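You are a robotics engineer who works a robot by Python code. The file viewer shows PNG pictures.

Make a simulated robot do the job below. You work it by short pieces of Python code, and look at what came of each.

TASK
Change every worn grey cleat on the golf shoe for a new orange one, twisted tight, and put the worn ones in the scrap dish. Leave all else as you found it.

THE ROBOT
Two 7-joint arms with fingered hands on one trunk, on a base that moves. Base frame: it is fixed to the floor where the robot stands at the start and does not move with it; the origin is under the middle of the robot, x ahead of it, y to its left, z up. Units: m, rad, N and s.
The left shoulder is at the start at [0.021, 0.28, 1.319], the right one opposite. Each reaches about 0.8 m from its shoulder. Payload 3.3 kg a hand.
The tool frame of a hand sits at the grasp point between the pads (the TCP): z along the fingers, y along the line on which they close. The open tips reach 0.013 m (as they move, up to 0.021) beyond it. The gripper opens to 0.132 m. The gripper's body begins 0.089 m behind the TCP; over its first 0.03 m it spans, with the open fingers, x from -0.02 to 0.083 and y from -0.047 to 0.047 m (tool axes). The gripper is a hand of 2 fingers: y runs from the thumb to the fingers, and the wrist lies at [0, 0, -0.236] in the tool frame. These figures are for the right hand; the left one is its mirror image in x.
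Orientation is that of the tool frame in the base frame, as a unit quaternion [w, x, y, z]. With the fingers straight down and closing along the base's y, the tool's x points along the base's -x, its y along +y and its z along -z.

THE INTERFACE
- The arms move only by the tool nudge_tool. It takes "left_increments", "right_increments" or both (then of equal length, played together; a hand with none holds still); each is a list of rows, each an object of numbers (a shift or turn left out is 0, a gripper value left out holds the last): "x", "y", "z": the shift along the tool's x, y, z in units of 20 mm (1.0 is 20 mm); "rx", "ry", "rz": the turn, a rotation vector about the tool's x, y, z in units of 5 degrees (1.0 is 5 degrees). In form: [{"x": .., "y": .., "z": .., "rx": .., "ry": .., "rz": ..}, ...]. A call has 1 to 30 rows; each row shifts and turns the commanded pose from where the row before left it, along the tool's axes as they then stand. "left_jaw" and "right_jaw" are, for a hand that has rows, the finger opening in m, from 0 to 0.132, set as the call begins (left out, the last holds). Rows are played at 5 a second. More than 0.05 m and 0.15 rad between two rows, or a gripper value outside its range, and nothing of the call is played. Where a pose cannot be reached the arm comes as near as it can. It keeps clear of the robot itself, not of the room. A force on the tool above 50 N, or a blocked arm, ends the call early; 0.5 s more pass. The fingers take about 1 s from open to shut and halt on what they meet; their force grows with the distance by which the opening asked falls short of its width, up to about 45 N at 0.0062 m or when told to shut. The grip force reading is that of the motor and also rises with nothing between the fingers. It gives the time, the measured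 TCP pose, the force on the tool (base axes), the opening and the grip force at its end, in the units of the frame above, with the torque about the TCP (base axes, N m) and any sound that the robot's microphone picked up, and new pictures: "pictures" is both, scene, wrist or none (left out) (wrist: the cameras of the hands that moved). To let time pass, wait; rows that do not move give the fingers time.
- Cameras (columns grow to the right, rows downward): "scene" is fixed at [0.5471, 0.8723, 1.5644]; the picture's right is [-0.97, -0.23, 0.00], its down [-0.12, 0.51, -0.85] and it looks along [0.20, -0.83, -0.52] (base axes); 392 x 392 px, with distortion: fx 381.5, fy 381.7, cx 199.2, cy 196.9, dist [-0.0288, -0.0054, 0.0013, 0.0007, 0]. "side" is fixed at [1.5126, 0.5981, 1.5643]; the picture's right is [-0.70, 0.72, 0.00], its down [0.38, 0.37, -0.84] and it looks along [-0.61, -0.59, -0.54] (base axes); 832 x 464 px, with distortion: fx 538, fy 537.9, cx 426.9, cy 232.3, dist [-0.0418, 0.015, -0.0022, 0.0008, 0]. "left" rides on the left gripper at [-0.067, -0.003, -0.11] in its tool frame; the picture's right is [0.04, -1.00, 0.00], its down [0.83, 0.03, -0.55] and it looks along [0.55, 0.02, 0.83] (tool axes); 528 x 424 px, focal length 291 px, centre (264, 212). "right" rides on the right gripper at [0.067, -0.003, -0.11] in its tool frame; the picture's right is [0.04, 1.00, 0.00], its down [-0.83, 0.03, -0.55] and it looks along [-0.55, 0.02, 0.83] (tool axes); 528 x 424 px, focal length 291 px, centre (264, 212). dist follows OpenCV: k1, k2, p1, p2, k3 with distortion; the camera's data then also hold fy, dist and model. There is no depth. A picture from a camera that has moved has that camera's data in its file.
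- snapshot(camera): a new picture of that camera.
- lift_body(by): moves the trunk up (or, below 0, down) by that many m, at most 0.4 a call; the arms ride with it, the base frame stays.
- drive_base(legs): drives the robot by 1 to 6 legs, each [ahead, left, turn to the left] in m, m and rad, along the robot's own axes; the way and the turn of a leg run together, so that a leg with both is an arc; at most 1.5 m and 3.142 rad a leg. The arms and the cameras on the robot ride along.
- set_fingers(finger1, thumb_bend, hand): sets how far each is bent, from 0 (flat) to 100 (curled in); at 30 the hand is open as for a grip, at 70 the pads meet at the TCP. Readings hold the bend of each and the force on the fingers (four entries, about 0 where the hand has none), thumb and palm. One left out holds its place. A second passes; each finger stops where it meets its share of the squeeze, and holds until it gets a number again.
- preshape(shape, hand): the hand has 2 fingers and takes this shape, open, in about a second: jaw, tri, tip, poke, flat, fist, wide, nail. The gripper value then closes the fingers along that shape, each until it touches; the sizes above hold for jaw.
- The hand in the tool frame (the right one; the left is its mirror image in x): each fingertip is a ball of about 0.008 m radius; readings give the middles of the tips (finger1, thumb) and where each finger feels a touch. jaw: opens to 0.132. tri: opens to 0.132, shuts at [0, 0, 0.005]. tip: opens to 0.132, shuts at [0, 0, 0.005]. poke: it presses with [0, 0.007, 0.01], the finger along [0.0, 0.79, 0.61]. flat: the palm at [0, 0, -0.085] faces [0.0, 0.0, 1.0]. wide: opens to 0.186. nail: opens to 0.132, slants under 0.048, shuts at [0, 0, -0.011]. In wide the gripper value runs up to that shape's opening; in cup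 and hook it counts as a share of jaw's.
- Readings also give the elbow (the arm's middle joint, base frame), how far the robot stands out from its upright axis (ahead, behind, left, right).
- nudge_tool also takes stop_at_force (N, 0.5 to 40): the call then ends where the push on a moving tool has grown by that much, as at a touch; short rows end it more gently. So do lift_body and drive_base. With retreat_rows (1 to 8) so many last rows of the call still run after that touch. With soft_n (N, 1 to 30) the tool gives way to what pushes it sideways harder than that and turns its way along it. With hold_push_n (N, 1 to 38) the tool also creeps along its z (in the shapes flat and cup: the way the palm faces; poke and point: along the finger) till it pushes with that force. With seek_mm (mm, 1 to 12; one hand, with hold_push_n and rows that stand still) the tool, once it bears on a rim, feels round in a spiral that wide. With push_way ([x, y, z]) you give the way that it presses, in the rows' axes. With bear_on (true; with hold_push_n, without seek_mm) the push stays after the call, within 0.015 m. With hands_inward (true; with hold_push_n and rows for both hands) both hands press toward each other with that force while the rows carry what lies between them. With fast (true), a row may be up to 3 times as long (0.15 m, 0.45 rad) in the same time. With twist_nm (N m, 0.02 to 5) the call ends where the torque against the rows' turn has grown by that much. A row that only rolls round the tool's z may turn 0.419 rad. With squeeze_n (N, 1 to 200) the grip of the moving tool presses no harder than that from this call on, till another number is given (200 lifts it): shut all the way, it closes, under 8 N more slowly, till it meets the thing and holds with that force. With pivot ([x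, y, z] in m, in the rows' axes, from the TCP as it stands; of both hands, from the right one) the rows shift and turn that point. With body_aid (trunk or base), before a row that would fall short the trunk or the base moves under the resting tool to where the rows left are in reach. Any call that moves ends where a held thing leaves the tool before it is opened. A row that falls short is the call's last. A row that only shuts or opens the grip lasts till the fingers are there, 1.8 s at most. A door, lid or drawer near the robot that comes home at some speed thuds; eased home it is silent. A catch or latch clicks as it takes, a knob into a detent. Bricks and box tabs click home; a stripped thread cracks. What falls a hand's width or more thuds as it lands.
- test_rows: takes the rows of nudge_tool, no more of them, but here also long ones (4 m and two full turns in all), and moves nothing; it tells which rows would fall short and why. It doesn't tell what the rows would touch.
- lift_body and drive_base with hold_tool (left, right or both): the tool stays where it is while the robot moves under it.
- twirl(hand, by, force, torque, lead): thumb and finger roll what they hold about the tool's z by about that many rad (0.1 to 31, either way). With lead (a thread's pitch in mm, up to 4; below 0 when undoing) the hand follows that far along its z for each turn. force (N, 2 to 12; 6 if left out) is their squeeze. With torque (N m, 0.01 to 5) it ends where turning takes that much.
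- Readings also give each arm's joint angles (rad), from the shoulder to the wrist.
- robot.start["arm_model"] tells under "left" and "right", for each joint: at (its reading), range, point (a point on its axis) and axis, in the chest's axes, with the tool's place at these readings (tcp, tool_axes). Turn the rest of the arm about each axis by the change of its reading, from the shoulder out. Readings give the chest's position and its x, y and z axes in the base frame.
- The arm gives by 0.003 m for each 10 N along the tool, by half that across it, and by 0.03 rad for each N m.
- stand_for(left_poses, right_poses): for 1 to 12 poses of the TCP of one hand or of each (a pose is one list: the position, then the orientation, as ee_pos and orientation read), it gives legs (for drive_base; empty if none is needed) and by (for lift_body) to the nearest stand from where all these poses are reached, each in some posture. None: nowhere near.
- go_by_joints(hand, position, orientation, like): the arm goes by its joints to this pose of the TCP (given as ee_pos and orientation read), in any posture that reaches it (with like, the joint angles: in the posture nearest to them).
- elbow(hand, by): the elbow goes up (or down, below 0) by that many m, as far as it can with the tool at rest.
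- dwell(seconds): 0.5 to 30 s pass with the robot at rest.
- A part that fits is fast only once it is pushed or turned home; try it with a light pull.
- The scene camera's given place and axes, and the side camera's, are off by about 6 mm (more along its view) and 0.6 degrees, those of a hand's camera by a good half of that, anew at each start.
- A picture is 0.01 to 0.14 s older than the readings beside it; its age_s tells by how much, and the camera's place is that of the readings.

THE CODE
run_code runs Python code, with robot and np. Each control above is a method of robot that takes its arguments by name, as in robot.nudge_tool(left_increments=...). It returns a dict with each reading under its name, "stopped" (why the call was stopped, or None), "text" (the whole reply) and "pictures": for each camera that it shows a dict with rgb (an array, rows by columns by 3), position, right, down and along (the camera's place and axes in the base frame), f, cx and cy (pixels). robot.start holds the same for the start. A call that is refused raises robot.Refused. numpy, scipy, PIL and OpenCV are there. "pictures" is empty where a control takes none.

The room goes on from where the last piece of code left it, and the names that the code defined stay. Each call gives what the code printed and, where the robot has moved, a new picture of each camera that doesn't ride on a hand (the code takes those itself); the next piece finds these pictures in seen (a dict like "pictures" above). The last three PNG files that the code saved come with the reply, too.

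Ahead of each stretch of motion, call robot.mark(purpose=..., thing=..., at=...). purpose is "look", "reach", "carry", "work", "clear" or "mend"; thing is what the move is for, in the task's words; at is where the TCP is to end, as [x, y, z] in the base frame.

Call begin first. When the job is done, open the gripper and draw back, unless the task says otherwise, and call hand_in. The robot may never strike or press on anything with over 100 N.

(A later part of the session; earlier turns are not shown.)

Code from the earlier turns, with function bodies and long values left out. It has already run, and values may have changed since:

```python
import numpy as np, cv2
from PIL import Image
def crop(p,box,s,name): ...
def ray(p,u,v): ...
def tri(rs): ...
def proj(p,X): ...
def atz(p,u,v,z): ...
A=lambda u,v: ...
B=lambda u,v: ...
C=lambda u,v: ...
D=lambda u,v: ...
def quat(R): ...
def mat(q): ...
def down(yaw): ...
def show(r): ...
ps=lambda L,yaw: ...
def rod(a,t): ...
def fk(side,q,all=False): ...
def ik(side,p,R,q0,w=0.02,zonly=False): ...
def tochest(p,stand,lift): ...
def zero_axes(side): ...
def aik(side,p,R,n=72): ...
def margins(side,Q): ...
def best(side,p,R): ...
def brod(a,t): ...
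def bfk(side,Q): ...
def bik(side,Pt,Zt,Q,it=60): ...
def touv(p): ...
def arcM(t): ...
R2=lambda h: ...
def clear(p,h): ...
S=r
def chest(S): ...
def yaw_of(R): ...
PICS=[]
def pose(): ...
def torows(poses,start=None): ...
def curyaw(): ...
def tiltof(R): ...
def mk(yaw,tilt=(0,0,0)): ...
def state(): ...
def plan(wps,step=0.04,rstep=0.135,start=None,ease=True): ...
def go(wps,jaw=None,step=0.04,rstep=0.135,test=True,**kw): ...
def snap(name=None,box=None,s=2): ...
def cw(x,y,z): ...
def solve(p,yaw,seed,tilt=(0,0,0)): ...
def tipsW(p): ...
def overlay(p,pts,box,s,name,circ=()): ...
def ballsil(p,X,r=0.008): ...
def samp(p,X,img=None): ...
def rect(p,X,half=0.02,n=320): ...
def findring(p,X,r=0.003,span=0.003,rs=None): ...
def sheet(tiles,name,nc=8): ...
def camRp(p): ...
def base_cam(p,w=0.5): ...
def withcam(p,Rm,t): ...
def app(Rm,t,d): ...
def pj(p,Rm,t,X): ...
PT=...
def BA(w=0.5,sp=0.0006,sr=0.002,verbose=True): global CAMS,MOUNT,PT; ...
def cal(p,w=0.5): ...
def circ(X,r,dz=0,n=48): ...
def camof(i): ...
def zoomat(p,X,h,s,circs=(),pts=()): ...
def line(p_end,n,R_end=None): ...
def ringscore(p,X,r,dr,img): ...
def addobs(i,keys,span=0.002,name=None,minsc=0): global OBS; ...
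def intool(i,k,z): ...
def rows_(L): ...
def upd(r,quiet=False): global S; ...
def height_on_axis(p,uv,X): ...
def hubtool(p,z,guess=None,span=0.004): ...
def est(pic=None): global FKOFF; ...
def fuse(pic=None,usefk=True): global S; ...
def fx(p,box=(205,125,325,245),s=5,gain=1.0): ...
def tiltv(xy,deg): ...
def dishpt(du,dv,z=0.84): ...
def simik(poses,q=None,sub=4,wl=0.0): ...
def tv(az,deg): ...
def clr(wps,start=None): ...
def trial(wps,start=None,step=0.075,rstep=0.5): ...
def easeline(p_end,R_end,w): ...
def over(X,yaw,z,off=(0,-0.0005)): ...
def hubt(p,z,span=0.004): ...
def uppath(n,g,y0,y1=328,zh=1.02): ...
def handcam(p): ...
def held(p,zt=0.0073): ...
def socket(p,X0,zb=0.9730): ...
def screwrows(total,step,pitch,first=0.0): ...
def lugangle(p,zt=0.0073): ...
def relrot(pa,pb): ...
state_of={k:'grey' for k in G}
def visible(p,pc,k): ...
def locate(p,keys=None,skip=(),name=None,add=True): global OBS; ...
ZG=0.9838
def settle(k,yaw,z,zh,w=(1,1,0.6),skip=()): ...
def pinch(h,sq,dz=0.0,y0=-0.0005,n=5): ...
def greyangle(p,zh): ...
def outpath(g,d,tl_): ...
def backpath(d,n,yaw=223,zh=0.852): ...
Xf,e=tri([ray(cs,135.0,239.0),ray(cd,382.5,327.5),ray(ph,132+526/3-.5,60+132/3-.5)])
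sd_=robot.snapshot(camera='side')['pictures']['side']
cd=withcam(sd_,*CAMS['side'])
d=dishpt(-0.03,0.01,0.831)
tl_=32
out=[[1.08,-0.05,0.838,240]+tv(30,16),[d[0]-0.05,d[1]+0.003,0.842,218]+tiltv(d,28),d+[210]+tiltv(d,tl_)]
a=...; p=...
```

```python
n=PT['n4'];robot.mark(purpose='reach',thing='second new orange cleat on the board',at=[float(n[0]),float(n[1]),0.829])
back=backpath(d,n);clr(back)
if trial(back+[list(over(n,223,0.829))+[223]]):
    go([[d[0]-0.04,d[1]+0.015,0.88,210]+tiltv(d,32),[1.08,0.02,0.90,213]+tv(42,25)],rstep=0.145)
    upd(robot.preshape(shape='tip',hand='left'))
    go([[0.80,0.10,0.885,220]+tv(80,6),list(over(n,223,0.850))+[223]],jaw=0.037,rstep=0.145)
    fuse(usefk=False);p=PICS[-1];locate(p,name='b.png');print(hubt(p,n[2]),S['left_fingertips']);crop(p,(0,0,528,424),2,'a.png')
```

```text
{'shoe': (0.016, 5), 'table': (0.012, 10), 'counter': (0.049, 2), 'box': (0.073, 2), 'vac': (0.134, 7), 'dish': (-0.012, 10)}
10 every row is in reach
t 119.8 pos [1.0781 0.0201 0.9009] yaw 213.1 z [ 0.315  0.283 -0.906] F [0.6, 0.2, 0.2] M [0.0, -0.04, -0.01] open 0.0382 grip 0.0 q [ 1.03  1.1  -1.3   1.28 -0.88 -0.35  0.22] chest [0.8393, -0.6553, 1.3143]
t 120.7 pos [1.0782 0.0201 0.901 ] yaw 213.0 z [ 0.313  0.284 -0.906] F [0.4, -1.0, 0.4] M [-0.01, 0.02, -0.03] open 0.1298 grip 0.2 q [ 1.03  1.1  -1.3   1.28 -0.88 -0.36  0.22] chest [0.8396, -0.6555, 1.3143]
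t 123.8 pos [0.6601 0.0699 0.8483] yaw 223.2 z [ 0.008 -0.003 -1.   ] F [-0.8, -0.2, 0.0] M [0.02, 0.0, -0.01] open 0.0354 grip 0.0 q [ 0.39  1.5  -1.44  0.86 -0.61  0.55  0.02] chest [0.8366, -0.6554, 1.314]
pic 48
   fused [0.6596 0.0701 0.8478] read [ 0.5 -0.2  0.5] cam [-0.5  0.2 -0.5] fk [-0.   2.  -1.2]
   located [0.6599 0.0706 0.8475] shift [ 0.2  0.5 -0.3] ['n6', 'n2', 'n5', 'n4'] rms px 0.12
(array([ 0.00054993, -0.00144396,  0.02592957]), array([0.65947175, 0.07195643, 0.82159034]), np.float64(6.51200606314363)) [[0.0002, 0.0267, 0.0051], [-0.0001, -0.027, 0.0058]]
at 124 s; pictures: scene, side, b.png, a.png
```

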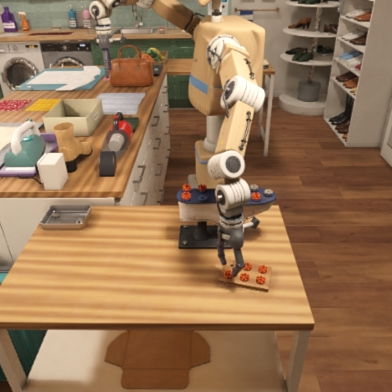

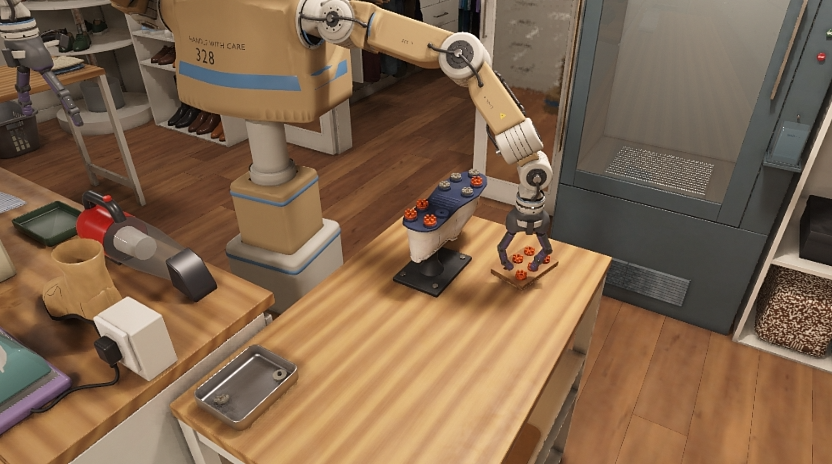

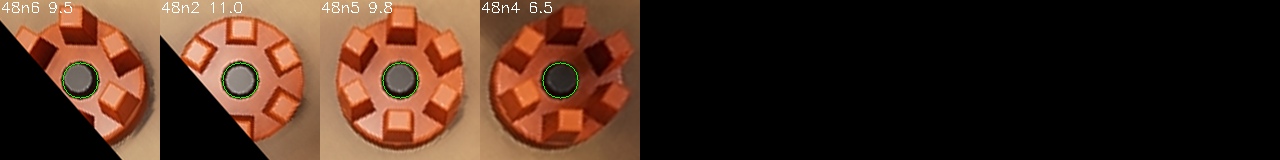

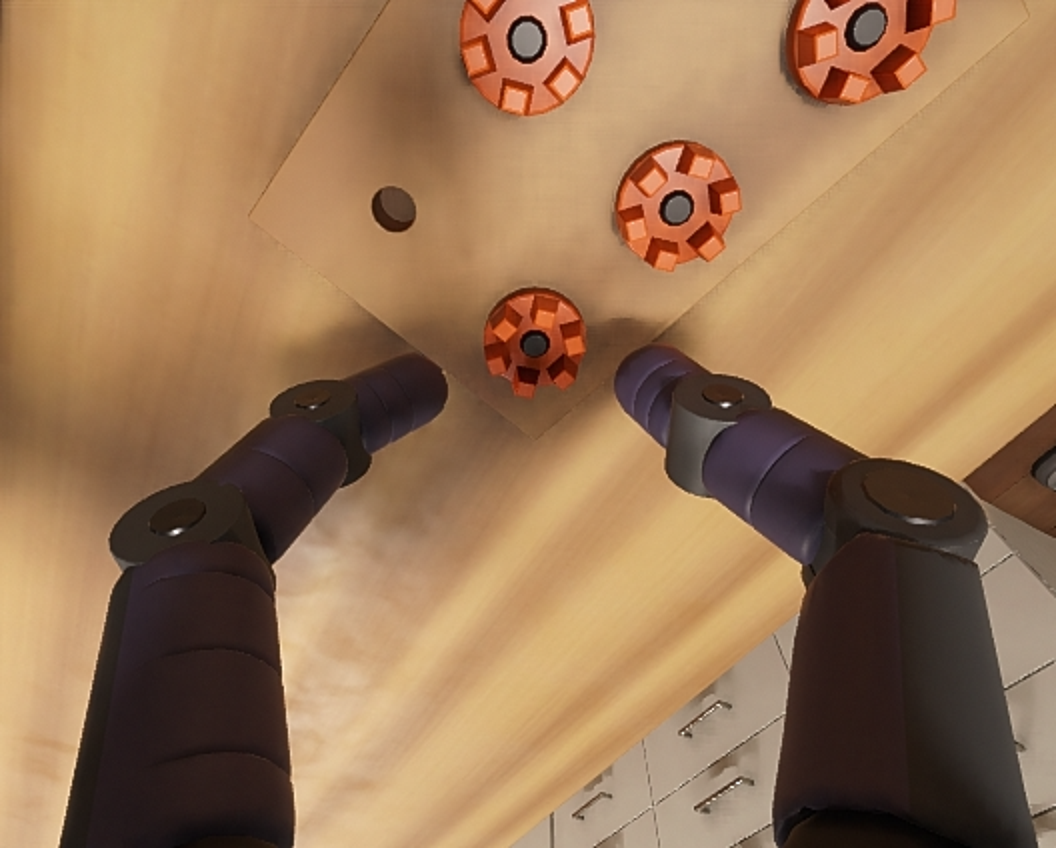

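```python
ZN=0.8288
h,p=settle('n4',223,ZN,0.8216,w=(2,3,3,1.5))
dz=pose()[0][2]-ZN
pinch(h,10,dz=float(np.clip(dz,-0.001,0.0015)),y0=0.0)
fuse(usefk=False);p=PICS[-1];locate(p,skip=['n4']);zt=pose()[0][2]-0.8216;print('zt',zt,held(p,zt));Image.fromarray(fx(p,(160,110,370,270),4)).save('a.png')
g=PT['g2']
def carrypath(g,y1,zh=1.02):
    p0,R0=pose();y0=state()[3];lift=[(p0+[0,0,z],R0) for z in(0.003,0.009,0.02)];st=state();st[2]+=0.02
    w=[[p0[0]+0.12*(g[0]-p0[0]),max(p0[1],0.04),0.96,y0+0.3*(y1-y0)],[p0[0]+0.55*(g[0]-p0[0]),0.5*(max(p0[1],0.04)+g[1]),1.037,y0+0.7*(y1-y0)],[g[0],g[1],zh,y1]]
    clr(w,st);ps_=lift+plan(w,step=0.03,rstep=0.145,start=st);print(len(ps_),robot.test_rows(left_increments=torows(ps_))['text'].split('\n')[0]);return ps_
ps_=carrypath(g,345)
```

```text
t 124.8 pos [0.6591 0.072  0.8293] yaw 223.2 z [-0.003 -0.003 -1.   ] F [-0.1, 0.2, -0.8] M [-0.06, -0.02, -0.03] open 0.0354 grip 0.0 q [ 0.4   1.42 -1.45  0.76 -0.62  0.56 -0.  ] chest [0.8368, -0.6553, 1.314]
pic 49
   fused [0.6598 0.0718 0.8294] read [-0.7  0.2 -0.1] cam [ 0.7 -0.2  0.1] fk [-0.6  1.3 -1.3]
   located [0.6601 0.0721 0.8293] shift [ 0.3  0.2 -0.1] ['n2', 'n5', 'n4'] rms px 0.06
   hub in tool [-0.0006 -0.0004  0.0077] [0.6594 0.0719 0.8216] 5.8
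t 126.4 pos [0.6598 0.0727 0.828 ] yaw 223.2 z [-0.003 -0.003 -1.   ] F [0.3, -1.0, -0.3] M [0.01, 0.01, -0.02] open 0.0192 grip 10.1 q [ 0.4   1.42 -1.45  0.75 -0.62  0.56 -0.  ] chest [0.8367, -0.6555, 1.314]
   touch [[0.0002, 0.0132, 0.0058], [0.0002, -0.0109, 0.0049]] tips [[-0.0008, 0.0195, 0.0049], [0.0005, -0.0172, 0.0056]] ff 9.1 9.1
pic 50
   fused [0.66   0.0727 0.8282] read [-0.2  0.  -0.2] cam [ 0.2 -0.   0.2] fk [-1.5  0.8 -0.5]
   located [0.6598 0.0722 0.8284] shift [-0.3 -0.5  0.1] ['n2', 'n5'] rms px 0.09
zt 0.006776068732646134 (array([-0.00010252,  0.00105192,  0.00677693]), np.float64(5.609609299705426))
{'shoe': (0.01, 10), 'table': (0.029, 10), 'counter': (0.382, 5), 'box': (0.474, 5), 'vac': (0.393, 5), 'dish': (0.431, 5)}
19 every row is in reach
at 126 s; pictures: scene, side, a.png
```

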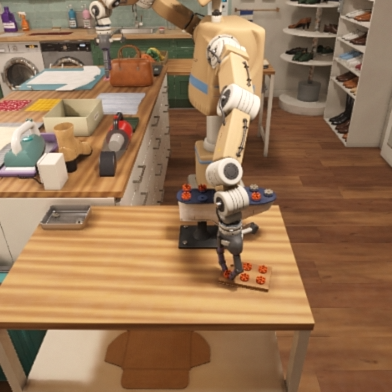

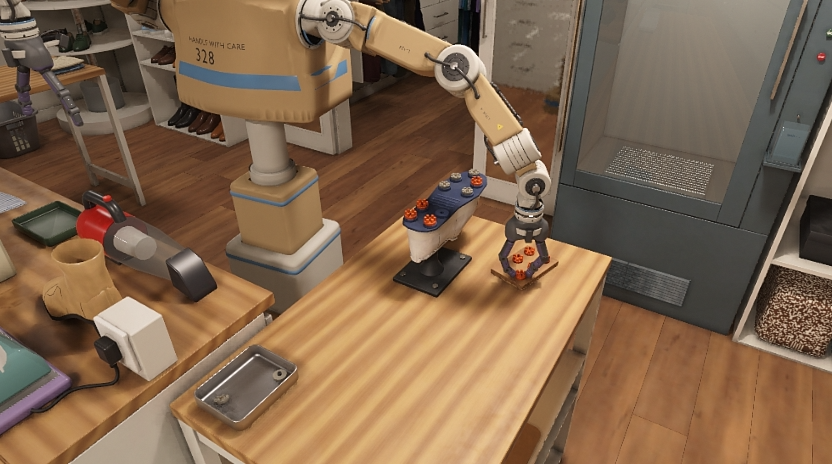

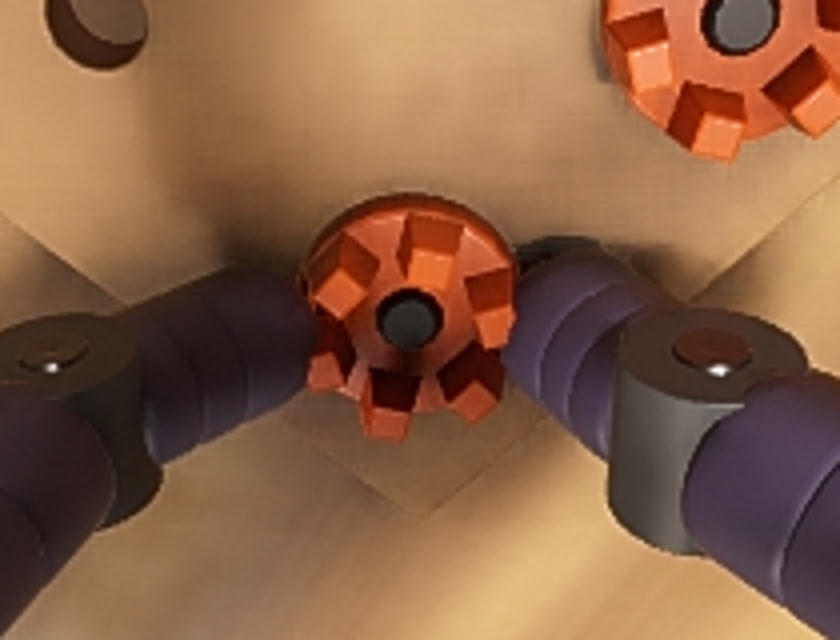

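```python
state_of['n4']='gone'
def insert(k,ps_,zt,yaw):
    g=PT[k]
    robot.mark(purpose='carry',thing='new orange cleat to the empty socket',at=[float(g[0]),float(g[1]),0.989])
    r=upd(robot.nudge_tool(left_increments=torows(ps_)))
    if r['stopped']: return None
    fuse();p=PICS[-1];locate(p);h,sc=held(p,zt);Xs,s2=socket(p,g);print('   held',h.round(4),round(sc,1),'socket',Xs.round(4),'map',g.round(4),round(s2,1))
    pc=handcam(p);t,R=pose();a=overlay(pc,[Xs,t+R@h],(200,110,330,240),5,None,[circ(Xs,0.015),circ(Xs,0.0045)])
    if np.linalg.norm(Xs[:2]-g[:2])>0.0016: Image.fromarray(a).save('a.png');print('socket differs');return None
    off=h[:2].copy();Xa=(Xs[:2]+g[:2])/2;zs_=0.9814+zt
    ps=easeline(over(Xa,yaw,zs_+0.006,off),down(yaw),[3,4,4,4,3,2])+[(over(Xa,yaw,z,off),down(yaw)) for z in np.arange(zs_+0.0045,zs_-0.003,-0.0012)]
    upd(robot.nudge_tool(left_increments=torows(ps),stop_at_force=2.5))
    fuse();p=PICS[-1];locate(p);h,sc=held(p,zt);t,R=pose();print('   held',h.round(4),'hub at',(t+R@h).round(4),'lug',round(lugangle(p,zt),1))
    Image.fromarray(np.hstack([a,fx(p,(200,110,330,240),5,1.3)])).save('a.png');return h
h=insert('g2',ps_,zt,345)
```

```text
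t 130.6 pos [ 0.7682 -0.0774  1.0207] yaw 344.6 z [-0.002  0.    -1.   ] F [0.9, 0.3, 0.5] M [0.0, 0.01, 0.01] open 0.0194 grip 9.6 q [ 0.79  2.02 -1.09  2.11 -1.2   0.13  2.7 ] chest [0.8363, -0.6555, 1.3136]
   touch [[0.0004, 0.0129, 0.005], [0.0006, -0.0108, 0.0047]] tips [[-0.0008, 0.0195, 0.0049], [0.0005, -0.0172, 0.0056]] ff 9.0 9.1
pic 51
   fused [ 0.7673 -0.0768  1.0205] read [ 0.9 -0.6  0.2] cam [ 0.8 -0.5  0.4] fk [-1.7  1.1 -0.5]
   located [ 0.7683 -0.0771  1.0205] shift [ 0.9 -0.3 -0.1] ['g4', 'o1', 'o2'] rms px 0.12
   held [-0.      0.0011  0.0068] 9.6 socket [ 0.7697 -0.0756  0.973 ] map [ 0.7697 -0.0756  0.9792] 10.9
t 133.5 pos [ 0.7692 -0.0762  0.9882] yaw 345.1 z [ 0.003  0.008 -1.   ] F [-1.0, -0.5, -0.9] M [-0.05, 0.0, 0.04] open 0.0189 grip 9.9 q [ 0.77  1.97 -1.19  2.09 -1.09  0.06  2.7 ] chest [0.8361, -0.6555, 1.3136]
   touch [[0.0004, 0.0136, 0.0067], [0.0003, -0.0102, 0.0063]] tips [[-0.0008, 0.0195, 0.0049], [0.0005, -0.0172, 0.0056]] ff 9.0 9.2
   > stopped in row 12 (left hand): the force on the tool changed by as much as was asked; the commanded pose now lies on the row's line, as far along as the tool got
pic 52
   fused [ 0.7684 -0.0762  0.9882] read [ 0.8  0.  -0. ] cam [ 0.8 -1.2 -0. ] fk [-1.5  1.2  0.1]
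   located [ 0.7691 -0.0765  0.9884] shift [ 0.7 -0.3  0.2] ['o1', 'o2'] rms px 0.2
   held [-0.0001  0.0011  0.0068] hub at [ 0.7695 -0.0754  0.9817] lug 30.3
at 133 s; pictures: scene, side, a.png
```

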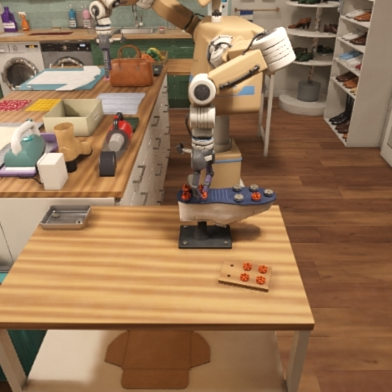

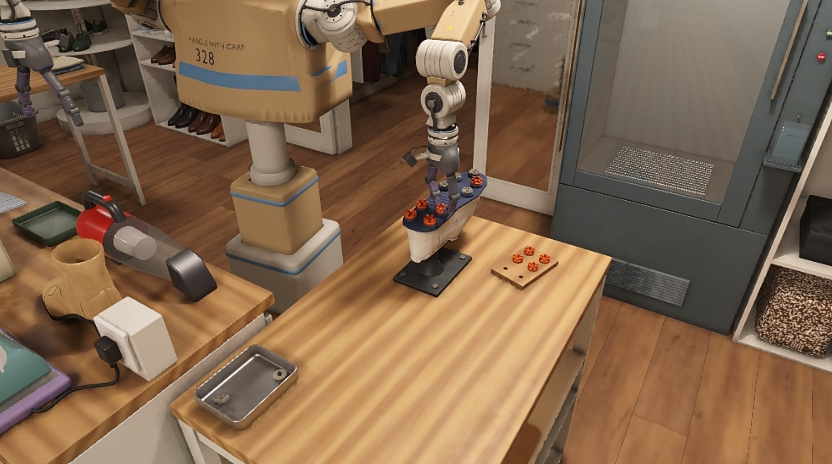

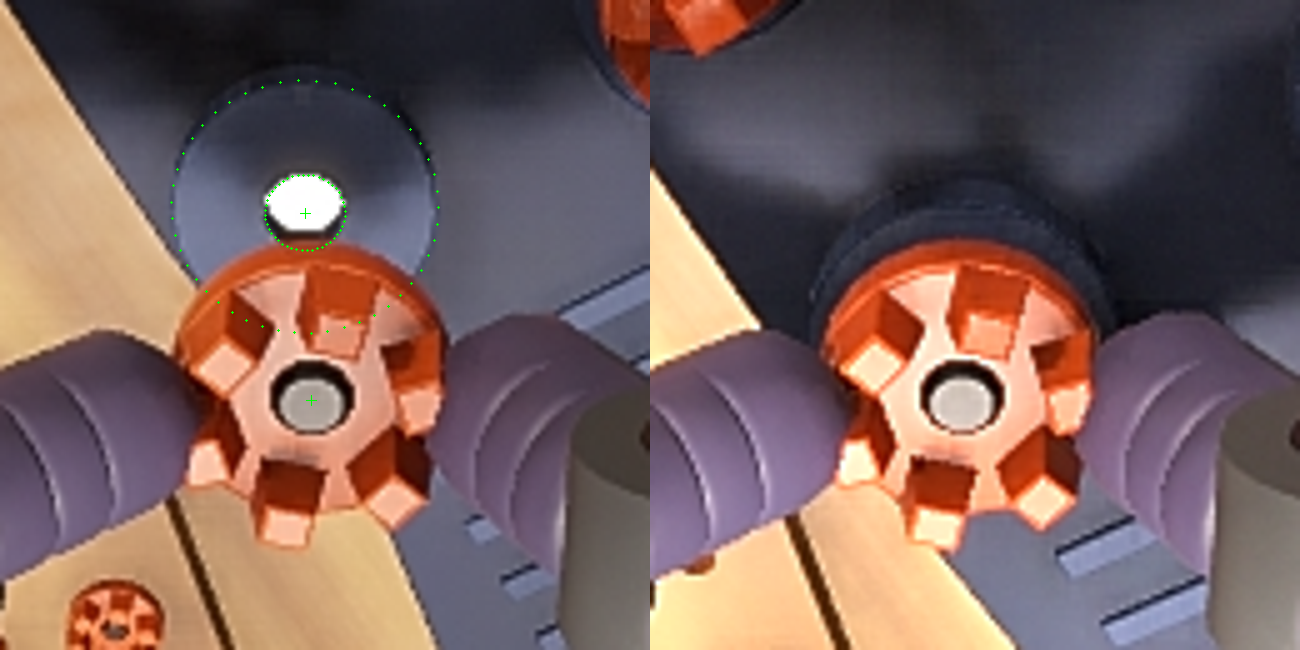

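```python
def screwin(k,h,zt,tw=0.23,sq=18):
    g=PT[k];y0=state()[3];l0=lugangle(PICS[-1],zt)
    robot.mark(purpose='work',thing='new orange cleat: screw it in and twist it tight',at=[float(g[0]),float(g[1]),0.986])
    a=[10]+[20]*11+[16,12]+[7]*5
    rows=rows_([(0,0,(x/270*0.0022 if i<14 else 0)+(0.0006 if i==0 else 0),x) for i,x in enumerate(a)])
    upd(robot.nudge_tool(left_increments=rows,pivot=[float(h[0]),float(h[1]),0],twist_nm=tw,squeeze_n=sq,left_jaw=0.0))
    fuse();p=PICS[-1];locate(p);h2,sc=held(p,zt);t,R=pose();l1=lugangle(p,zt);turned=y0-state()[3]
    c=(l0-l1)%60;c+=60*round((turned-10-c)/60)
    print('   held',h2.round(4),'hub at',(t+R@h2).round(4),'hand turned',round(turned,1),'cleat turned',round(c,1),'lug',round(l1,1))
    Image.fromarray(fx(p,(180,110,350,260),5,1.3)).save('a.png');return h2
h2=screwin('g2',h,zt)
```

```text
t 137.8 pos [ 0.7695 -0.0755  0.9855] yaw 68.2 z [-0.006  0.001 -1.   ] F [-0.2, 0.0, -0.2] M [0.01, -0.02, 0.23] open 0.02 grip 17.7 q [ 0.37  2.04 -1.02  2.09 -0.85  0.1  -2.08] chest [0.8362, -0.6555, 1.3139]
   touch [[-0.0012, 0.0127, 0.0045], [0.001, -0.0104, 0.0046]] tips [[-0.0002, 0.0182, 0.0047], [-0.0003, -0.0158, 0.0045]] ff 19.0 17.9
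   > stopped in row 18 (left hand): the torque grew by the amount asked; the commanded pose is now the measured one
pic 53
   fused [ 0.7695 -0.0752  0.9859] read [ 0.  -0.3 -0.4] cam [0.6 0.2 0.7] fk [-0.7  0.1 -0.4]
   located [ 0.7703 -0.0759  0.9862] shift [ 0.8 -0.7  0.3] ['o1'] rms px 0.14
   held [-0.0005  0.0009  0.0068] hub at [ 0.7696 -0.0751  0.9794] hand turned 276.8 cleat turned 269.2 lug 1.1
at 138 s; pictures: scene, side, a.png
```

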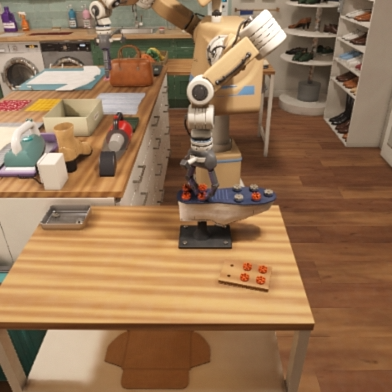

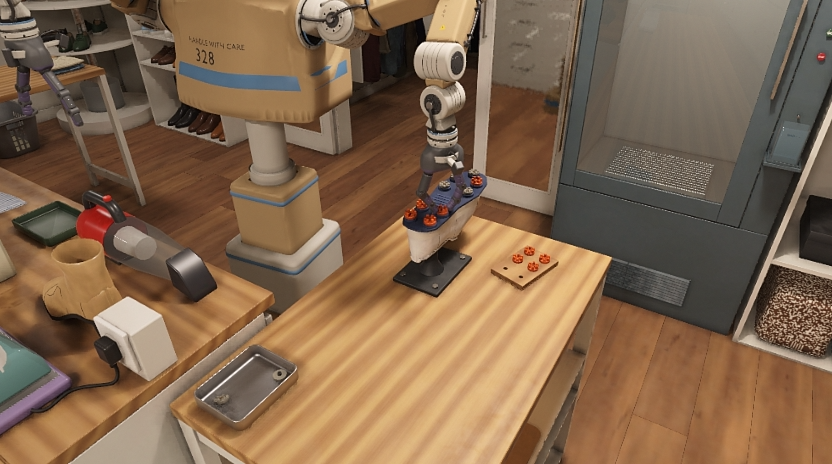

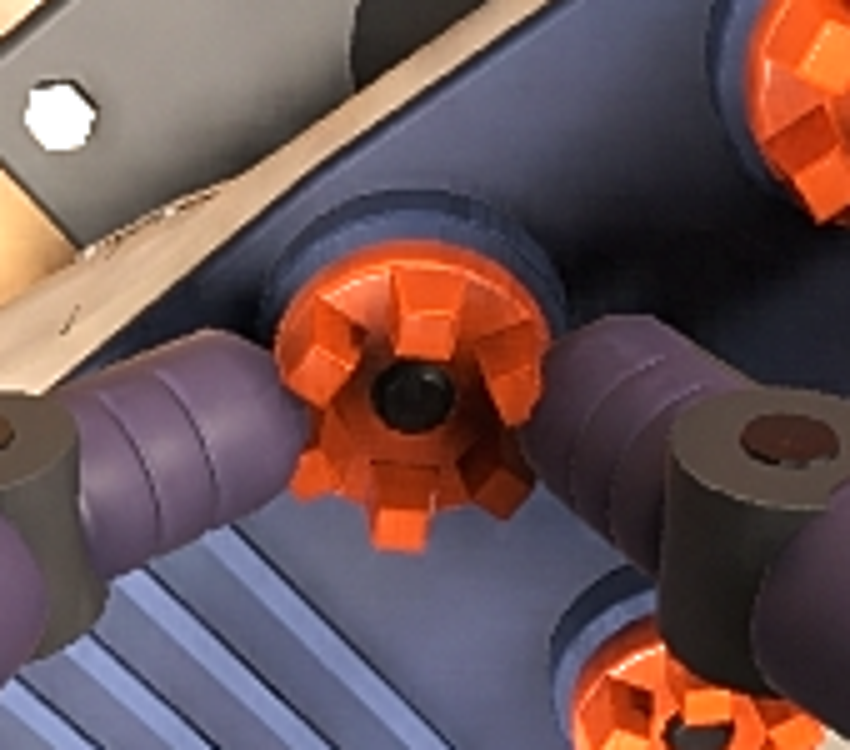

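```python
def nip(h2,zt,deg=6):
    l0=lugangle(PICS[-1],zt)
    upd(robot.nudge_tool(left_increments=rows_([(0,0,0,deg/2)]*2),pivot=[float(h2[0]),float(h2[1]),0],twist_nm=0.1))
    fuse();p=PICS[-1];print('   lug',round(l0,1),'->',round(lugangle(p,zt),1),'slip',relrot(PICS[-2],p),held(p,zt)[0].round(4))
nip(h2,zt)
```

```text
t 138.7 pos [ 0.7691 -0.0766  0.9858] yaw 65.3 z [-0.008 -0.003 -1.   ] F [-1.1, -2.3, 1.2] M [-0.01, -0.01, 0.11] open 0.0199 grip 18.0 q [ 0.37  2.04 -1.01  2.09 -0.85  0.11 -2.13] chest [0.8378, -0.6569, 1.3139]
   touch [[-0.0003, 0.0137, 0.005], [0.0002, -0.0107, 0.0052]] tips [[-0.0002, 0.0182, 0.0047], [-0.0003, -0.0158, 0.0045]] ff 18.7 17.7
   > stopped in row 2 (left hand): the torque grew by the amount asked; the commanded pose is now the measured one
pic 54
   fused [ 0.7697 -0.077   0.9861] read [-0.6  0.4 -0.3] cam [ 0.4 -1.1  0. ] fk [0.1 0.7 0.2]
   lug 1.1 -> 0.1 slip (np.float64(2.5), np.float64(0.71)) [-0.0017  0.0011  0.0068]
at 139 s; pictures: scene, side
```

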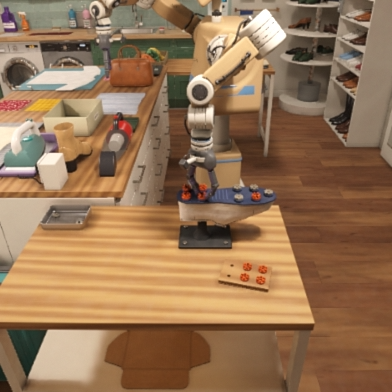

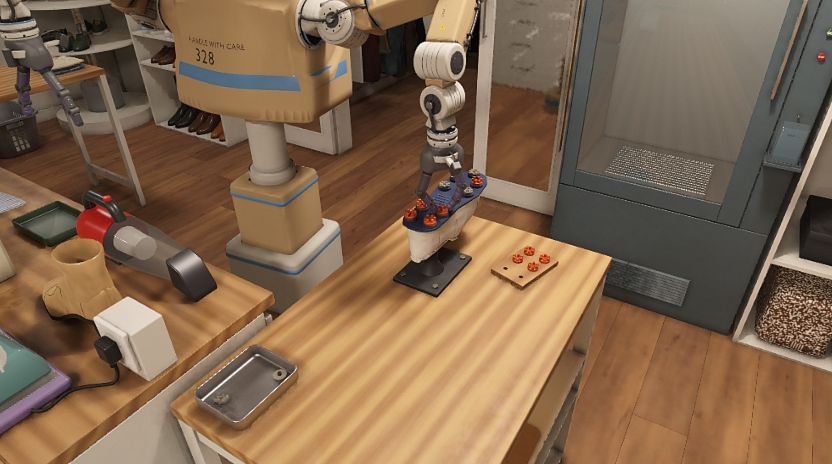

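```python
def nextgrey(k,yaw,name='a.png'):
    p0=pose()[0];y0=state()[3];g=PT[k]
    robot.mark(purpose='clear',thing='new orange cleat: let go',at=[float(p0[0]),float(p0[1]),1.005])
    upd(robot.nudge_tool(left_increments=rows_([(0,0,0,0)]),left_jaw=0.035))
    robot.mark(purpose='reach',thing='next worn grey cleat',at=[float(g[0]),float(g[1]),ZG])
    w=[[p0[0],p0[1],1.004,y0],[(p0[0]+g[0])/2,(p0[1]+g[1])/2,1.012,(y0+yaw)/2],list(over(g,yaw,1.007))+[yaw],list(over(g,yaw,0.996))+[yaw]]
    if not trial(w+[list(over(g,yaw,ZG))+[yaw]],step=0.02): return None
    go(w,step=0.022);fuse();p=PICS[-1];locate(p,name='b.png');print('   ',hubt(p,g[2]));crop(p,(0,0,528,424),2,name)
    return True
state_of['g2']='new'
nextgrey('g4',42)
```

```text
t 139.7 pos [ 0.7698 -0.076   0.9866] yaw 64.9 z [-0.007  0.    -1.   ] F [0.7, 0.0, -0.1] M [0.01, -0.02, -0.02] open 0.0353 grip 0.1 q [ 0.36  2.04 -1.01  2.09 -0.85  0.1  -2.14] chest [0.8381, -0.6564, 1.3139]
8 every row is in reach
t 141.6 pos [ 0.6638 -0.0942  0.9955] yaw 41.9 z [ 0.004 -0.    -1.   ] F [-1.1, 0.2, 0.3] M [-0.01, 0.01, 0.01] open 0.0358 grip 0.0 q [ 0.51  2.29 -1.5   2.13 -0.56  0.15 -2.82] chest [0.8376, -0.6564, 1.3139]
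pic 55
   fused [ 0.6636 -0.0936  0.9948] read [ 0.2 -0.6  0.7] cam [ 0.4  0.4 -0.3] fk [-0.6  0.2 -0.4]
   located [ 0.6641 -0.0937  0.9949] shift [ 0.5 -0.1  0. ] ['g5', 'g4'] rms px 0.17
    (array([1.36782199e-03, 8.16599840e-06, 1.56595344e-02]), array([ 0.66314463, -0.09460996,  0.97919297]), np.float64(4.410231524905048))
at 142 s; pictures: scene, side, b.png, a.png
```

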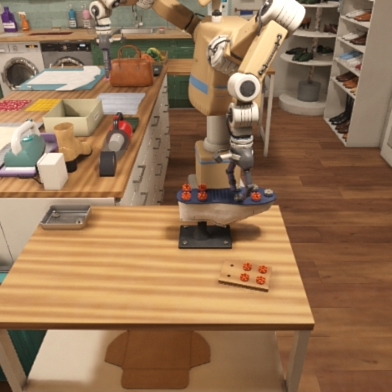

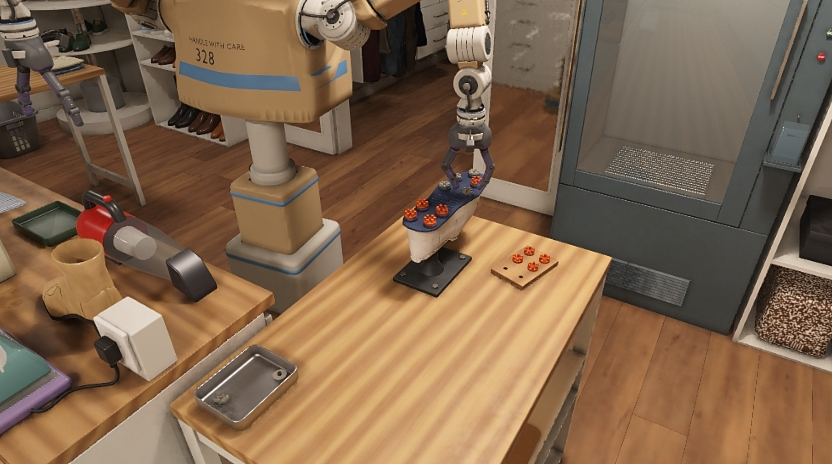

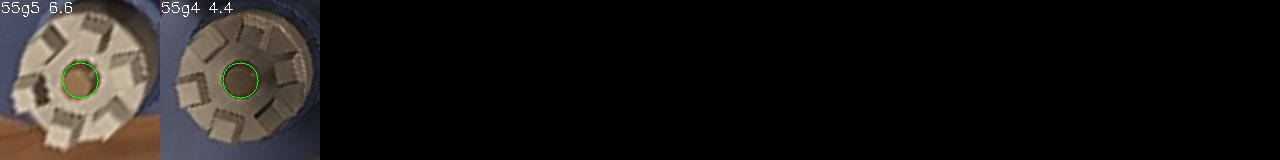

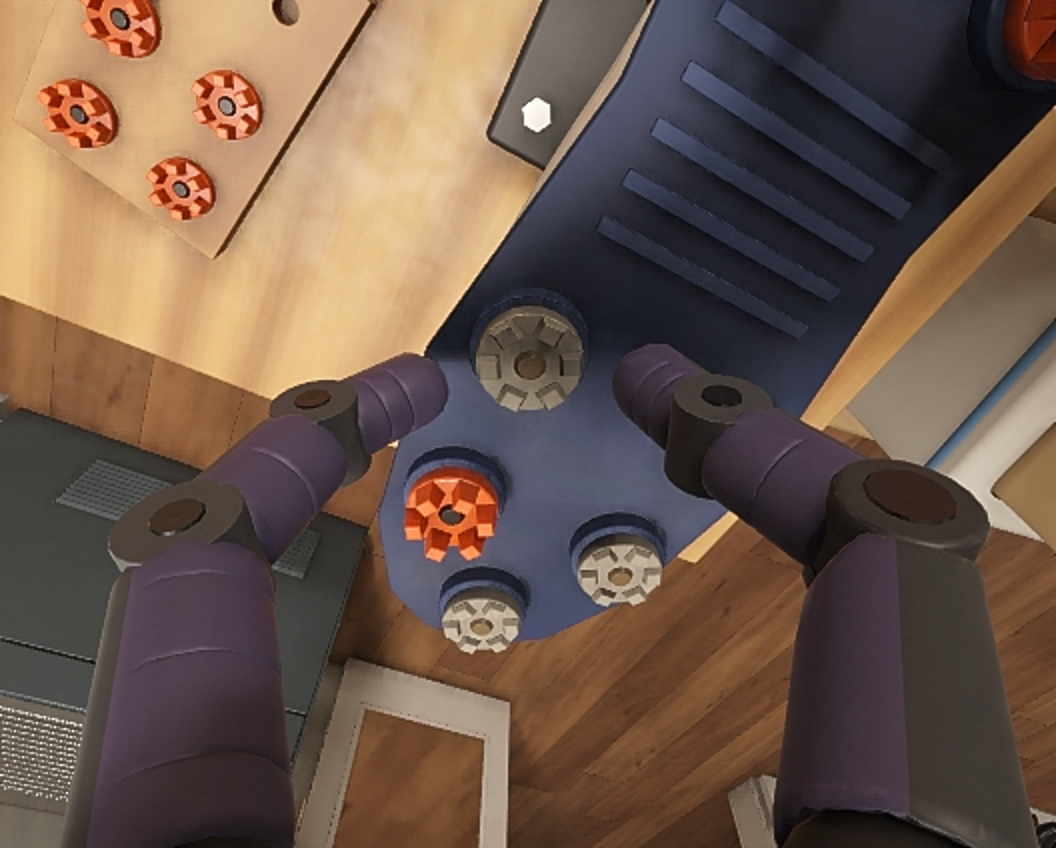

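```python
def unscrew(k,yaw,total=305,sq=16):
    g=PT[k]
    h,p=settle(k,yaw,ZG,0.9791)
    if np.linalg.norm(h[:2])>0.003: print('too far off');return
    dz=float(np.clip(pose()[0][2]-ZG,-0.001,0.001));pinch(h,sq,dz=dz)
    fuse();p=PICS[-1];locate(p,skip=[k]);h,X,sc=hubt(p,0.9791);print('   hub',h.round(4));ims=[fx(p,(205,140,325,240),4,1.3)]
    robot.mark(purpose='work',thing='worn grey cleat: unscrew it',at=[float(g[0]),float(g[1]),0.9865])
    a=[6,10,12,14,17];rest=total-sum(a)-10;n=int(np.ceil(rest/21));a+= [rest/n]*n+[10]
    rows=rows_([(0,0,-x/total*0.0024,-x) for x in a])
    upd(robot.nudge_tool(left_increments=rows,pivot=[0.0,float(h[1]),0]))
    fuse();p=PICS[-1];locate(p,skip=[k]);t,R=pose();h,X,sc=hubt(p,0.9814);print('   hub',h.round(4),X.round(4),'rise by picture',np.round(height_on_axis(handcam(p),proj(handcam(p),X)[0],g),4));ims.append(fx(p,(205,140,325,240),4,1.3))
    Image.fromarray(np.hstack(ims)).save('a.png');return h
h=unscrew('g4',42)
```

```text
t 142.6 pos [ 0.6628 -0.0952  0.9836] yaw 42.2 z [-0.003  0.003 -1.   ] F [0.3, -0.4, -0.5] M [-0.01, -0.01, 0.02] open 0.0358 grip 0.1 q [ 0.51  2.25 -1.53  2.13 -0.54  0.12 -2.82] chest [0.8377, -0.6566, 1.3139]
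pic 56
   fused [ 0.6619 -0.0953  0.9829] read [0.9 0.1 0.7] cam [-0.2 -0.4 -0.2] fk [-0.7  0.3 -0.5]
   located [ 0.6619 -0.095   0.9831] shift [-0.   0.3  0.3] ['g5', 'g4'] rms px 0.23
   hub in tool [-0.0011 -0.0006  0.004 ] [ 0.6631 -0.0947  0.9791] 3.2
t 144.0 pos [ 0.6617 -0.095   0.9848] yaw 42.2 z [-0.003  0.003 -1.   ] F [-0.4, -0.5, 1.5] M [-0.03, 0.0, -0.01] open 0.0207 grip 7.4 q [ 0.51  2.26 -1.52  2.13 -0.55  0.12 -2.82] chest [0.8376, -0.6571, 1.3139]
   touch [[0.0003, 0.013, 0.0073], [-0.0009, -0.0121, 0.006]] tips [[0.0004, 0.017, 0.0045], [-0.0001, -0.0173, 0.0043]] ff 12.1 12.9
pic 57
   fused [ 0.6624 -0.0951  0.985 ] read [-0.7  0.1 -0.2] cam [ 0.  -0.4  0.6] fk [ 0.7  0.3 -0.4]
   located [ 0.6624 -0.0952  0.9851] shift [ 0.  -0.1  0.1] ['g5'] rms px 0.05
   hub [-0.0006  0.0002  0.006 ]
t 148.0 pos [ 0.6626 -0.0946  0.9902] yaw 347.1 z [ 0.001  0.006 -1.   ] F [-0.9, 1.7, 7.1] M [0.0, 0.07, -0.08] open 0.0179 grip 5.2 q [ 1.02  2.26 -1.57  2.11 -1.01  0.08  2.41] chest [0.8363, -0.6575, 1.3118]
   touch [[-0.0015, 0.011, 0.012], [-0.0003, -0.0127, 0.0109]] tips [[0.0007, 0.0129, 0.0037], [-0.0001, -0.0133, 0.0032]] ff 3.0 6.2
pic 58
   fused [ 0.6624 -0.0935  0.99  ] read [ 0.2 -1.1  0.2] cam [0.6 0.3 0.5] fk [-0.8  0.8 -0.8]
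   located [ 0.6627 -0.0934  0.9905] shift [0.3 0.1 0.5] ['g6', 'g5', 'g3'] rms px 0.56
   hub [-0.0017 -0.0012  0.0091] [ 0.6641 -0.0949  0.9814] rise by picture [9.794e-01 1.000e-04]
at 148 s; pictures: scene, side, a.png
```

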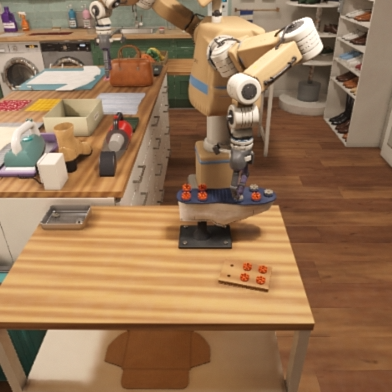

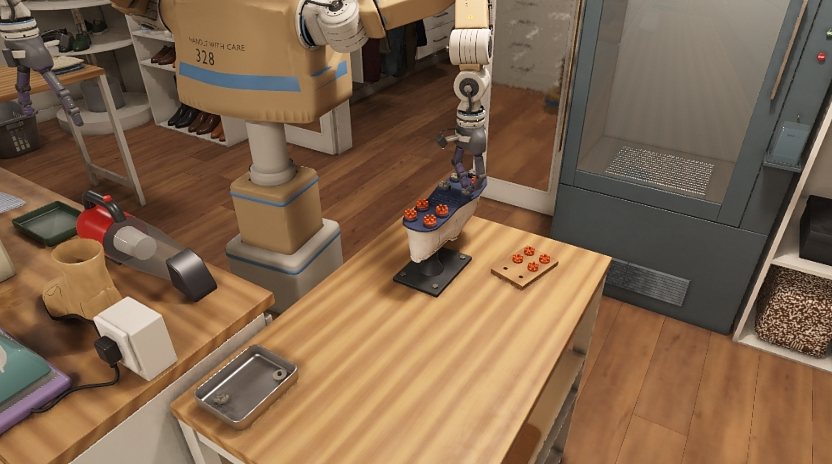

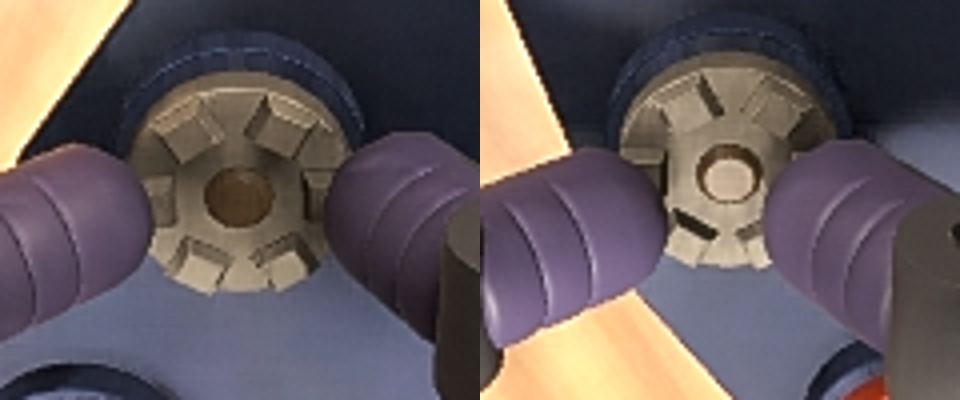

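```python
ZG=0.9828
g=PT['g4'];robot.mark(purpose='mend',thing='worn grey cleat: wind back and pinch it lower',at=[float(g[0]),float(g[1]),ZG])
rows=rows_([(0,0,-0.002,0),(0,0,-0.002,0),(0,0,0,12)]+[(0,0,0,(347.1-46-24)/12)]*12+[(0,0,0,12)])
upd(robot.nudge_tool(left_increments=rows,left_jaw=0.035))
fuse();locate(PICS[-1])
h,p=settle('g4',46,ZG,0.9791)
Image.fromarray(fx(p,(160,110,370,270),5,1.3)).save('a.png')
```

```text
t 151.8 pos [ 0.6624 -0.0953  0.9923] yaw 45.6 z [-0.003  0.001 -1.   ] F [0.2, 0.1, -0.4] M [0.02, -0.01, -0.01] open 0.0353 grip 0.0 q [ 0.54  2.28 -1.51  2.13 -0.59  0.14 -2.76] chest [0.837, -0.6571, 1.3129]
pic 59
   fused [ 0.6629 -0.0948  0.9919] read [-0.5 -0.5  0.4] cam [1.  0.4 0.6] fk [-0.5  0.1 -1. ]
   located [ 0.6632 -0.0942  0.9918] shift [ 0.2  0.6 -0.1] ['g5', 'g4'] rms px 0.18
t 152.8 pos [ 0.6623 -0.0939  0.9817] yaw 46.2 z [-0.004  0.    -1.   ] F [-0.3, -0.1, -1.2] M [-0.01, -0.02, 0.0] open 0.0353 grip 0.1 q [ 0.54  2.25 -1.53  2.12 -0.57  0.12 -2.76] chest [0.8371, -0.6571, 1.3129]
pic 60
   fused [ 0.6625 -0.094   0.9815] read [-0.2  0.1  0.2] cam [0.9 0.8 0.1] fk [-0.7 -0.9 -0.3]
   located [ 0.6624 -0.0945  0.9823] shift [-0.  -0.5  0.8] ['g5', 'g4'] rms px 0.18
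   hub in tool [-0.0003 -0.0006  0.0032] [ 0.6631 -0.0947  0.9791] 3.4
at 153 s; pictures: scene, side, a.png
```

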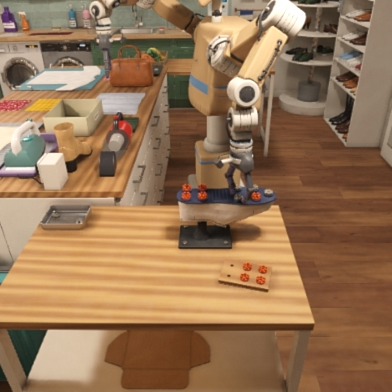

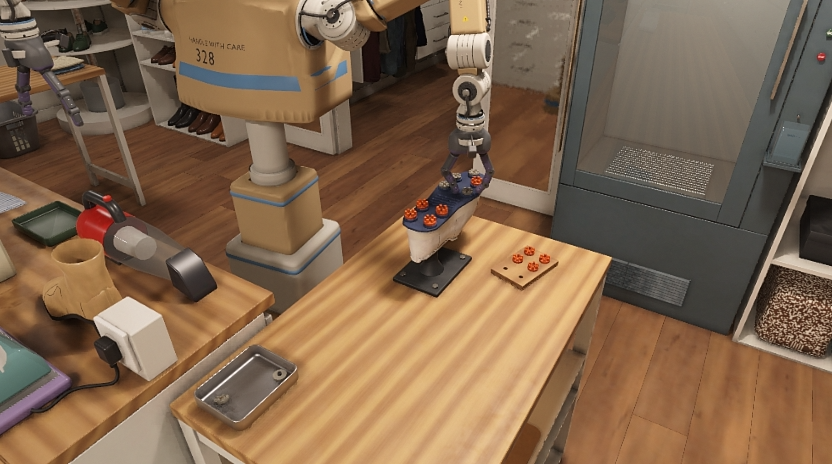

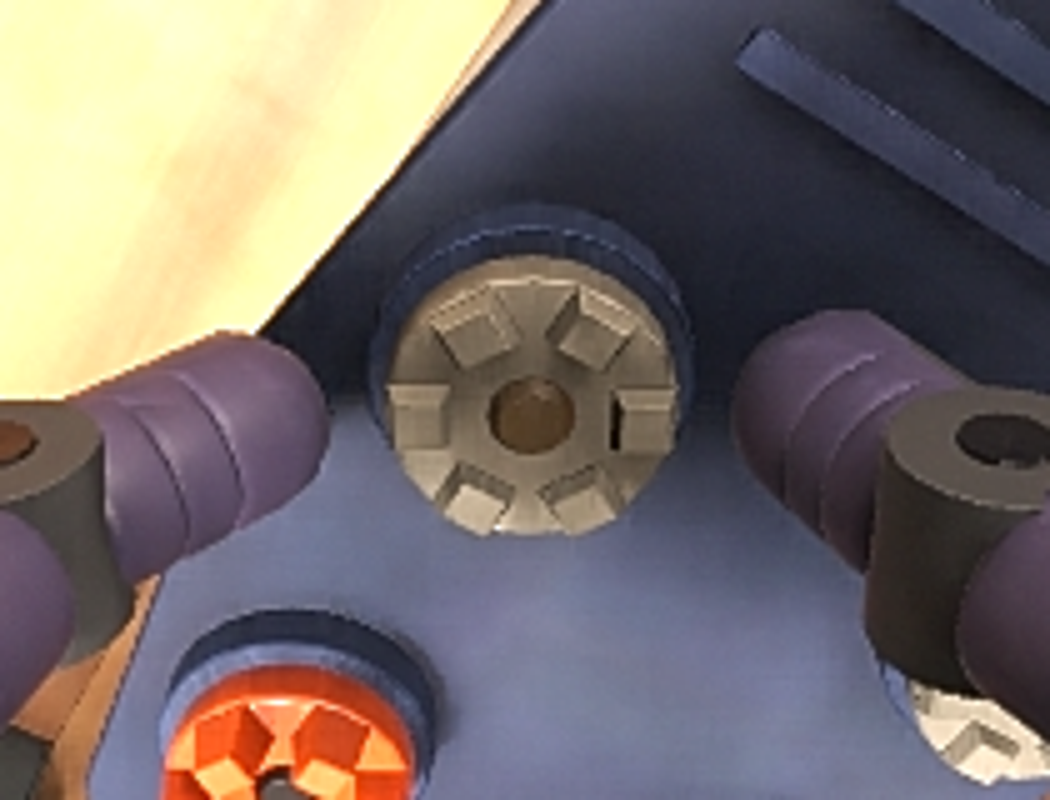

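```python
def greylug(p,zh):
    "angle of a worn cleat's lugs, modulo 60, by matching a stored view"
    h,X,sc=hubt(p,zh);pc=handcam(p);az=np.arctan2(*(pc['position']-X)[[1,0]])
    th=az+np.radians(np.r_[np.arange(-60,60,1.),np.arange(120,240,1.)]);v=0
    for r in np.arange(0.0078,0.0112,0.0004):
        a=samp(pc,X+[0,0,-0.0003]+r*np.c_[np.cos(th+0.03),np.sin(th+0.03),0*th]).sum(1);b=samp(pc,X+[0,0,-0.0003]+r*np.c_[np.cos(th-0.03),np.sin(th-0.03),0*th]).sum(1);v=v+abs(a-b)/(a+b)
    z6=((v-v.mean())*np.exp(6j*th)).sum()
    return h,rect(pc,X,0.016,240)
def breakloose(k,h,sq=20):
    g=PT[k];pinch(h,sq)
    fuse();p=PICS[-1];locate(p,skip=[k]);h,t0=greylug(p,0.9791);print('   hub',h.round(4));ims=[fx(p,(205,140,325,240),4,1.3)]
    if S['left_grip_force']<0.75*sq: print('grip fell');Image.fromarray(ims[0]).save('a.png');return None
    robot.mark(purpose='work',thing='worn grey cleat: unscrew it',at=[float(g[0]),float(g[1]),0.9855])
    upd(robot.nudge_tool(left_increments=screwrows(-36,12,0.0),pivot=[0.0,float(h[1]),0]))
    fuse();p=PICS[-1];locate(p,skip=[k]);h2,t1=greylug(p,0.9793);print('   hub',h2.round(4));ims.append(fx(p,(205,140,325,240),4,1.3))
    Image.fromarray(np.hstack(ims)).save('a.png');Image.fromarray(np.hstack([t0,t1])).save('b.png');return h2
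h2=breakloose('g4',h)
```

```text
t 154.5 pos [ 0.6623 -0.0942  0.9815] yaw 46.2 z [-0.004 -0.002 -1.   ] F [-0.6, -1.1, 0.2] M [-0.02, -0.04, 0.07] open 0.021 grip 20.1 q [ 0.54  2.25 -1.53  2.12 -0.57  0.12 -2.75] chest [0.8371, -0.6572, 1.3129]
   touch [[-0.001, 0.0126, 0.0052], [-0.0006, -0.0134, 0.005]] tips [[-0.0006, 0.0174, 0.0042], [0.0, -0.0178, 0.0032]] ff 17.9 18.6
pic 61
   fused [ 0.6626 -0.094   0.9814] read [-0.3 -0.2  0.1] cam [ 0.8  0.6 -0. ] fk [-0.4 -0.4 -0.1]
   no hubs
   hub [-0.0007 -0.0002  0.0023]
t 155.7 pos [ 0.6638 -0.0933  0.9821] yaw 82.1 z [ 0.     0.003 -1.   ] F [0.6, -1.9, 4.2] M [0.0, 0.02, -0.19] open 0.0191 grip 19.8 q [ 0.59  2.25 -1.54  2.12 -0.61  0.12 -2.14] chest [0.8373, -0.6573, 1.3134]
   touch [[0.0028, 0.0129, 0.0098], [-0.0012, -0.0121, 0.0055]] tips [[0.0006, 0.0157, 0.0048], [0.0005, -0.017, 0.0036]] ff 16.7 18.1
pic 62
   fused [ 0.6632 -0.0938  0.9832] read [ 0.6  0.5 -1.1] cam [ 0.1 -0.6  0.4] fk [-0.7  0.1  0.6]
   located [ 0.6633 -0.0943  0.9841] shift [ 0.1 -0.6  0.9] ['g5', 'g3'] rms px 0.13
   hub [-0.0001  0.0001  0.0048]
at 156 s; pictures: scene, side, a.png, b.png
```

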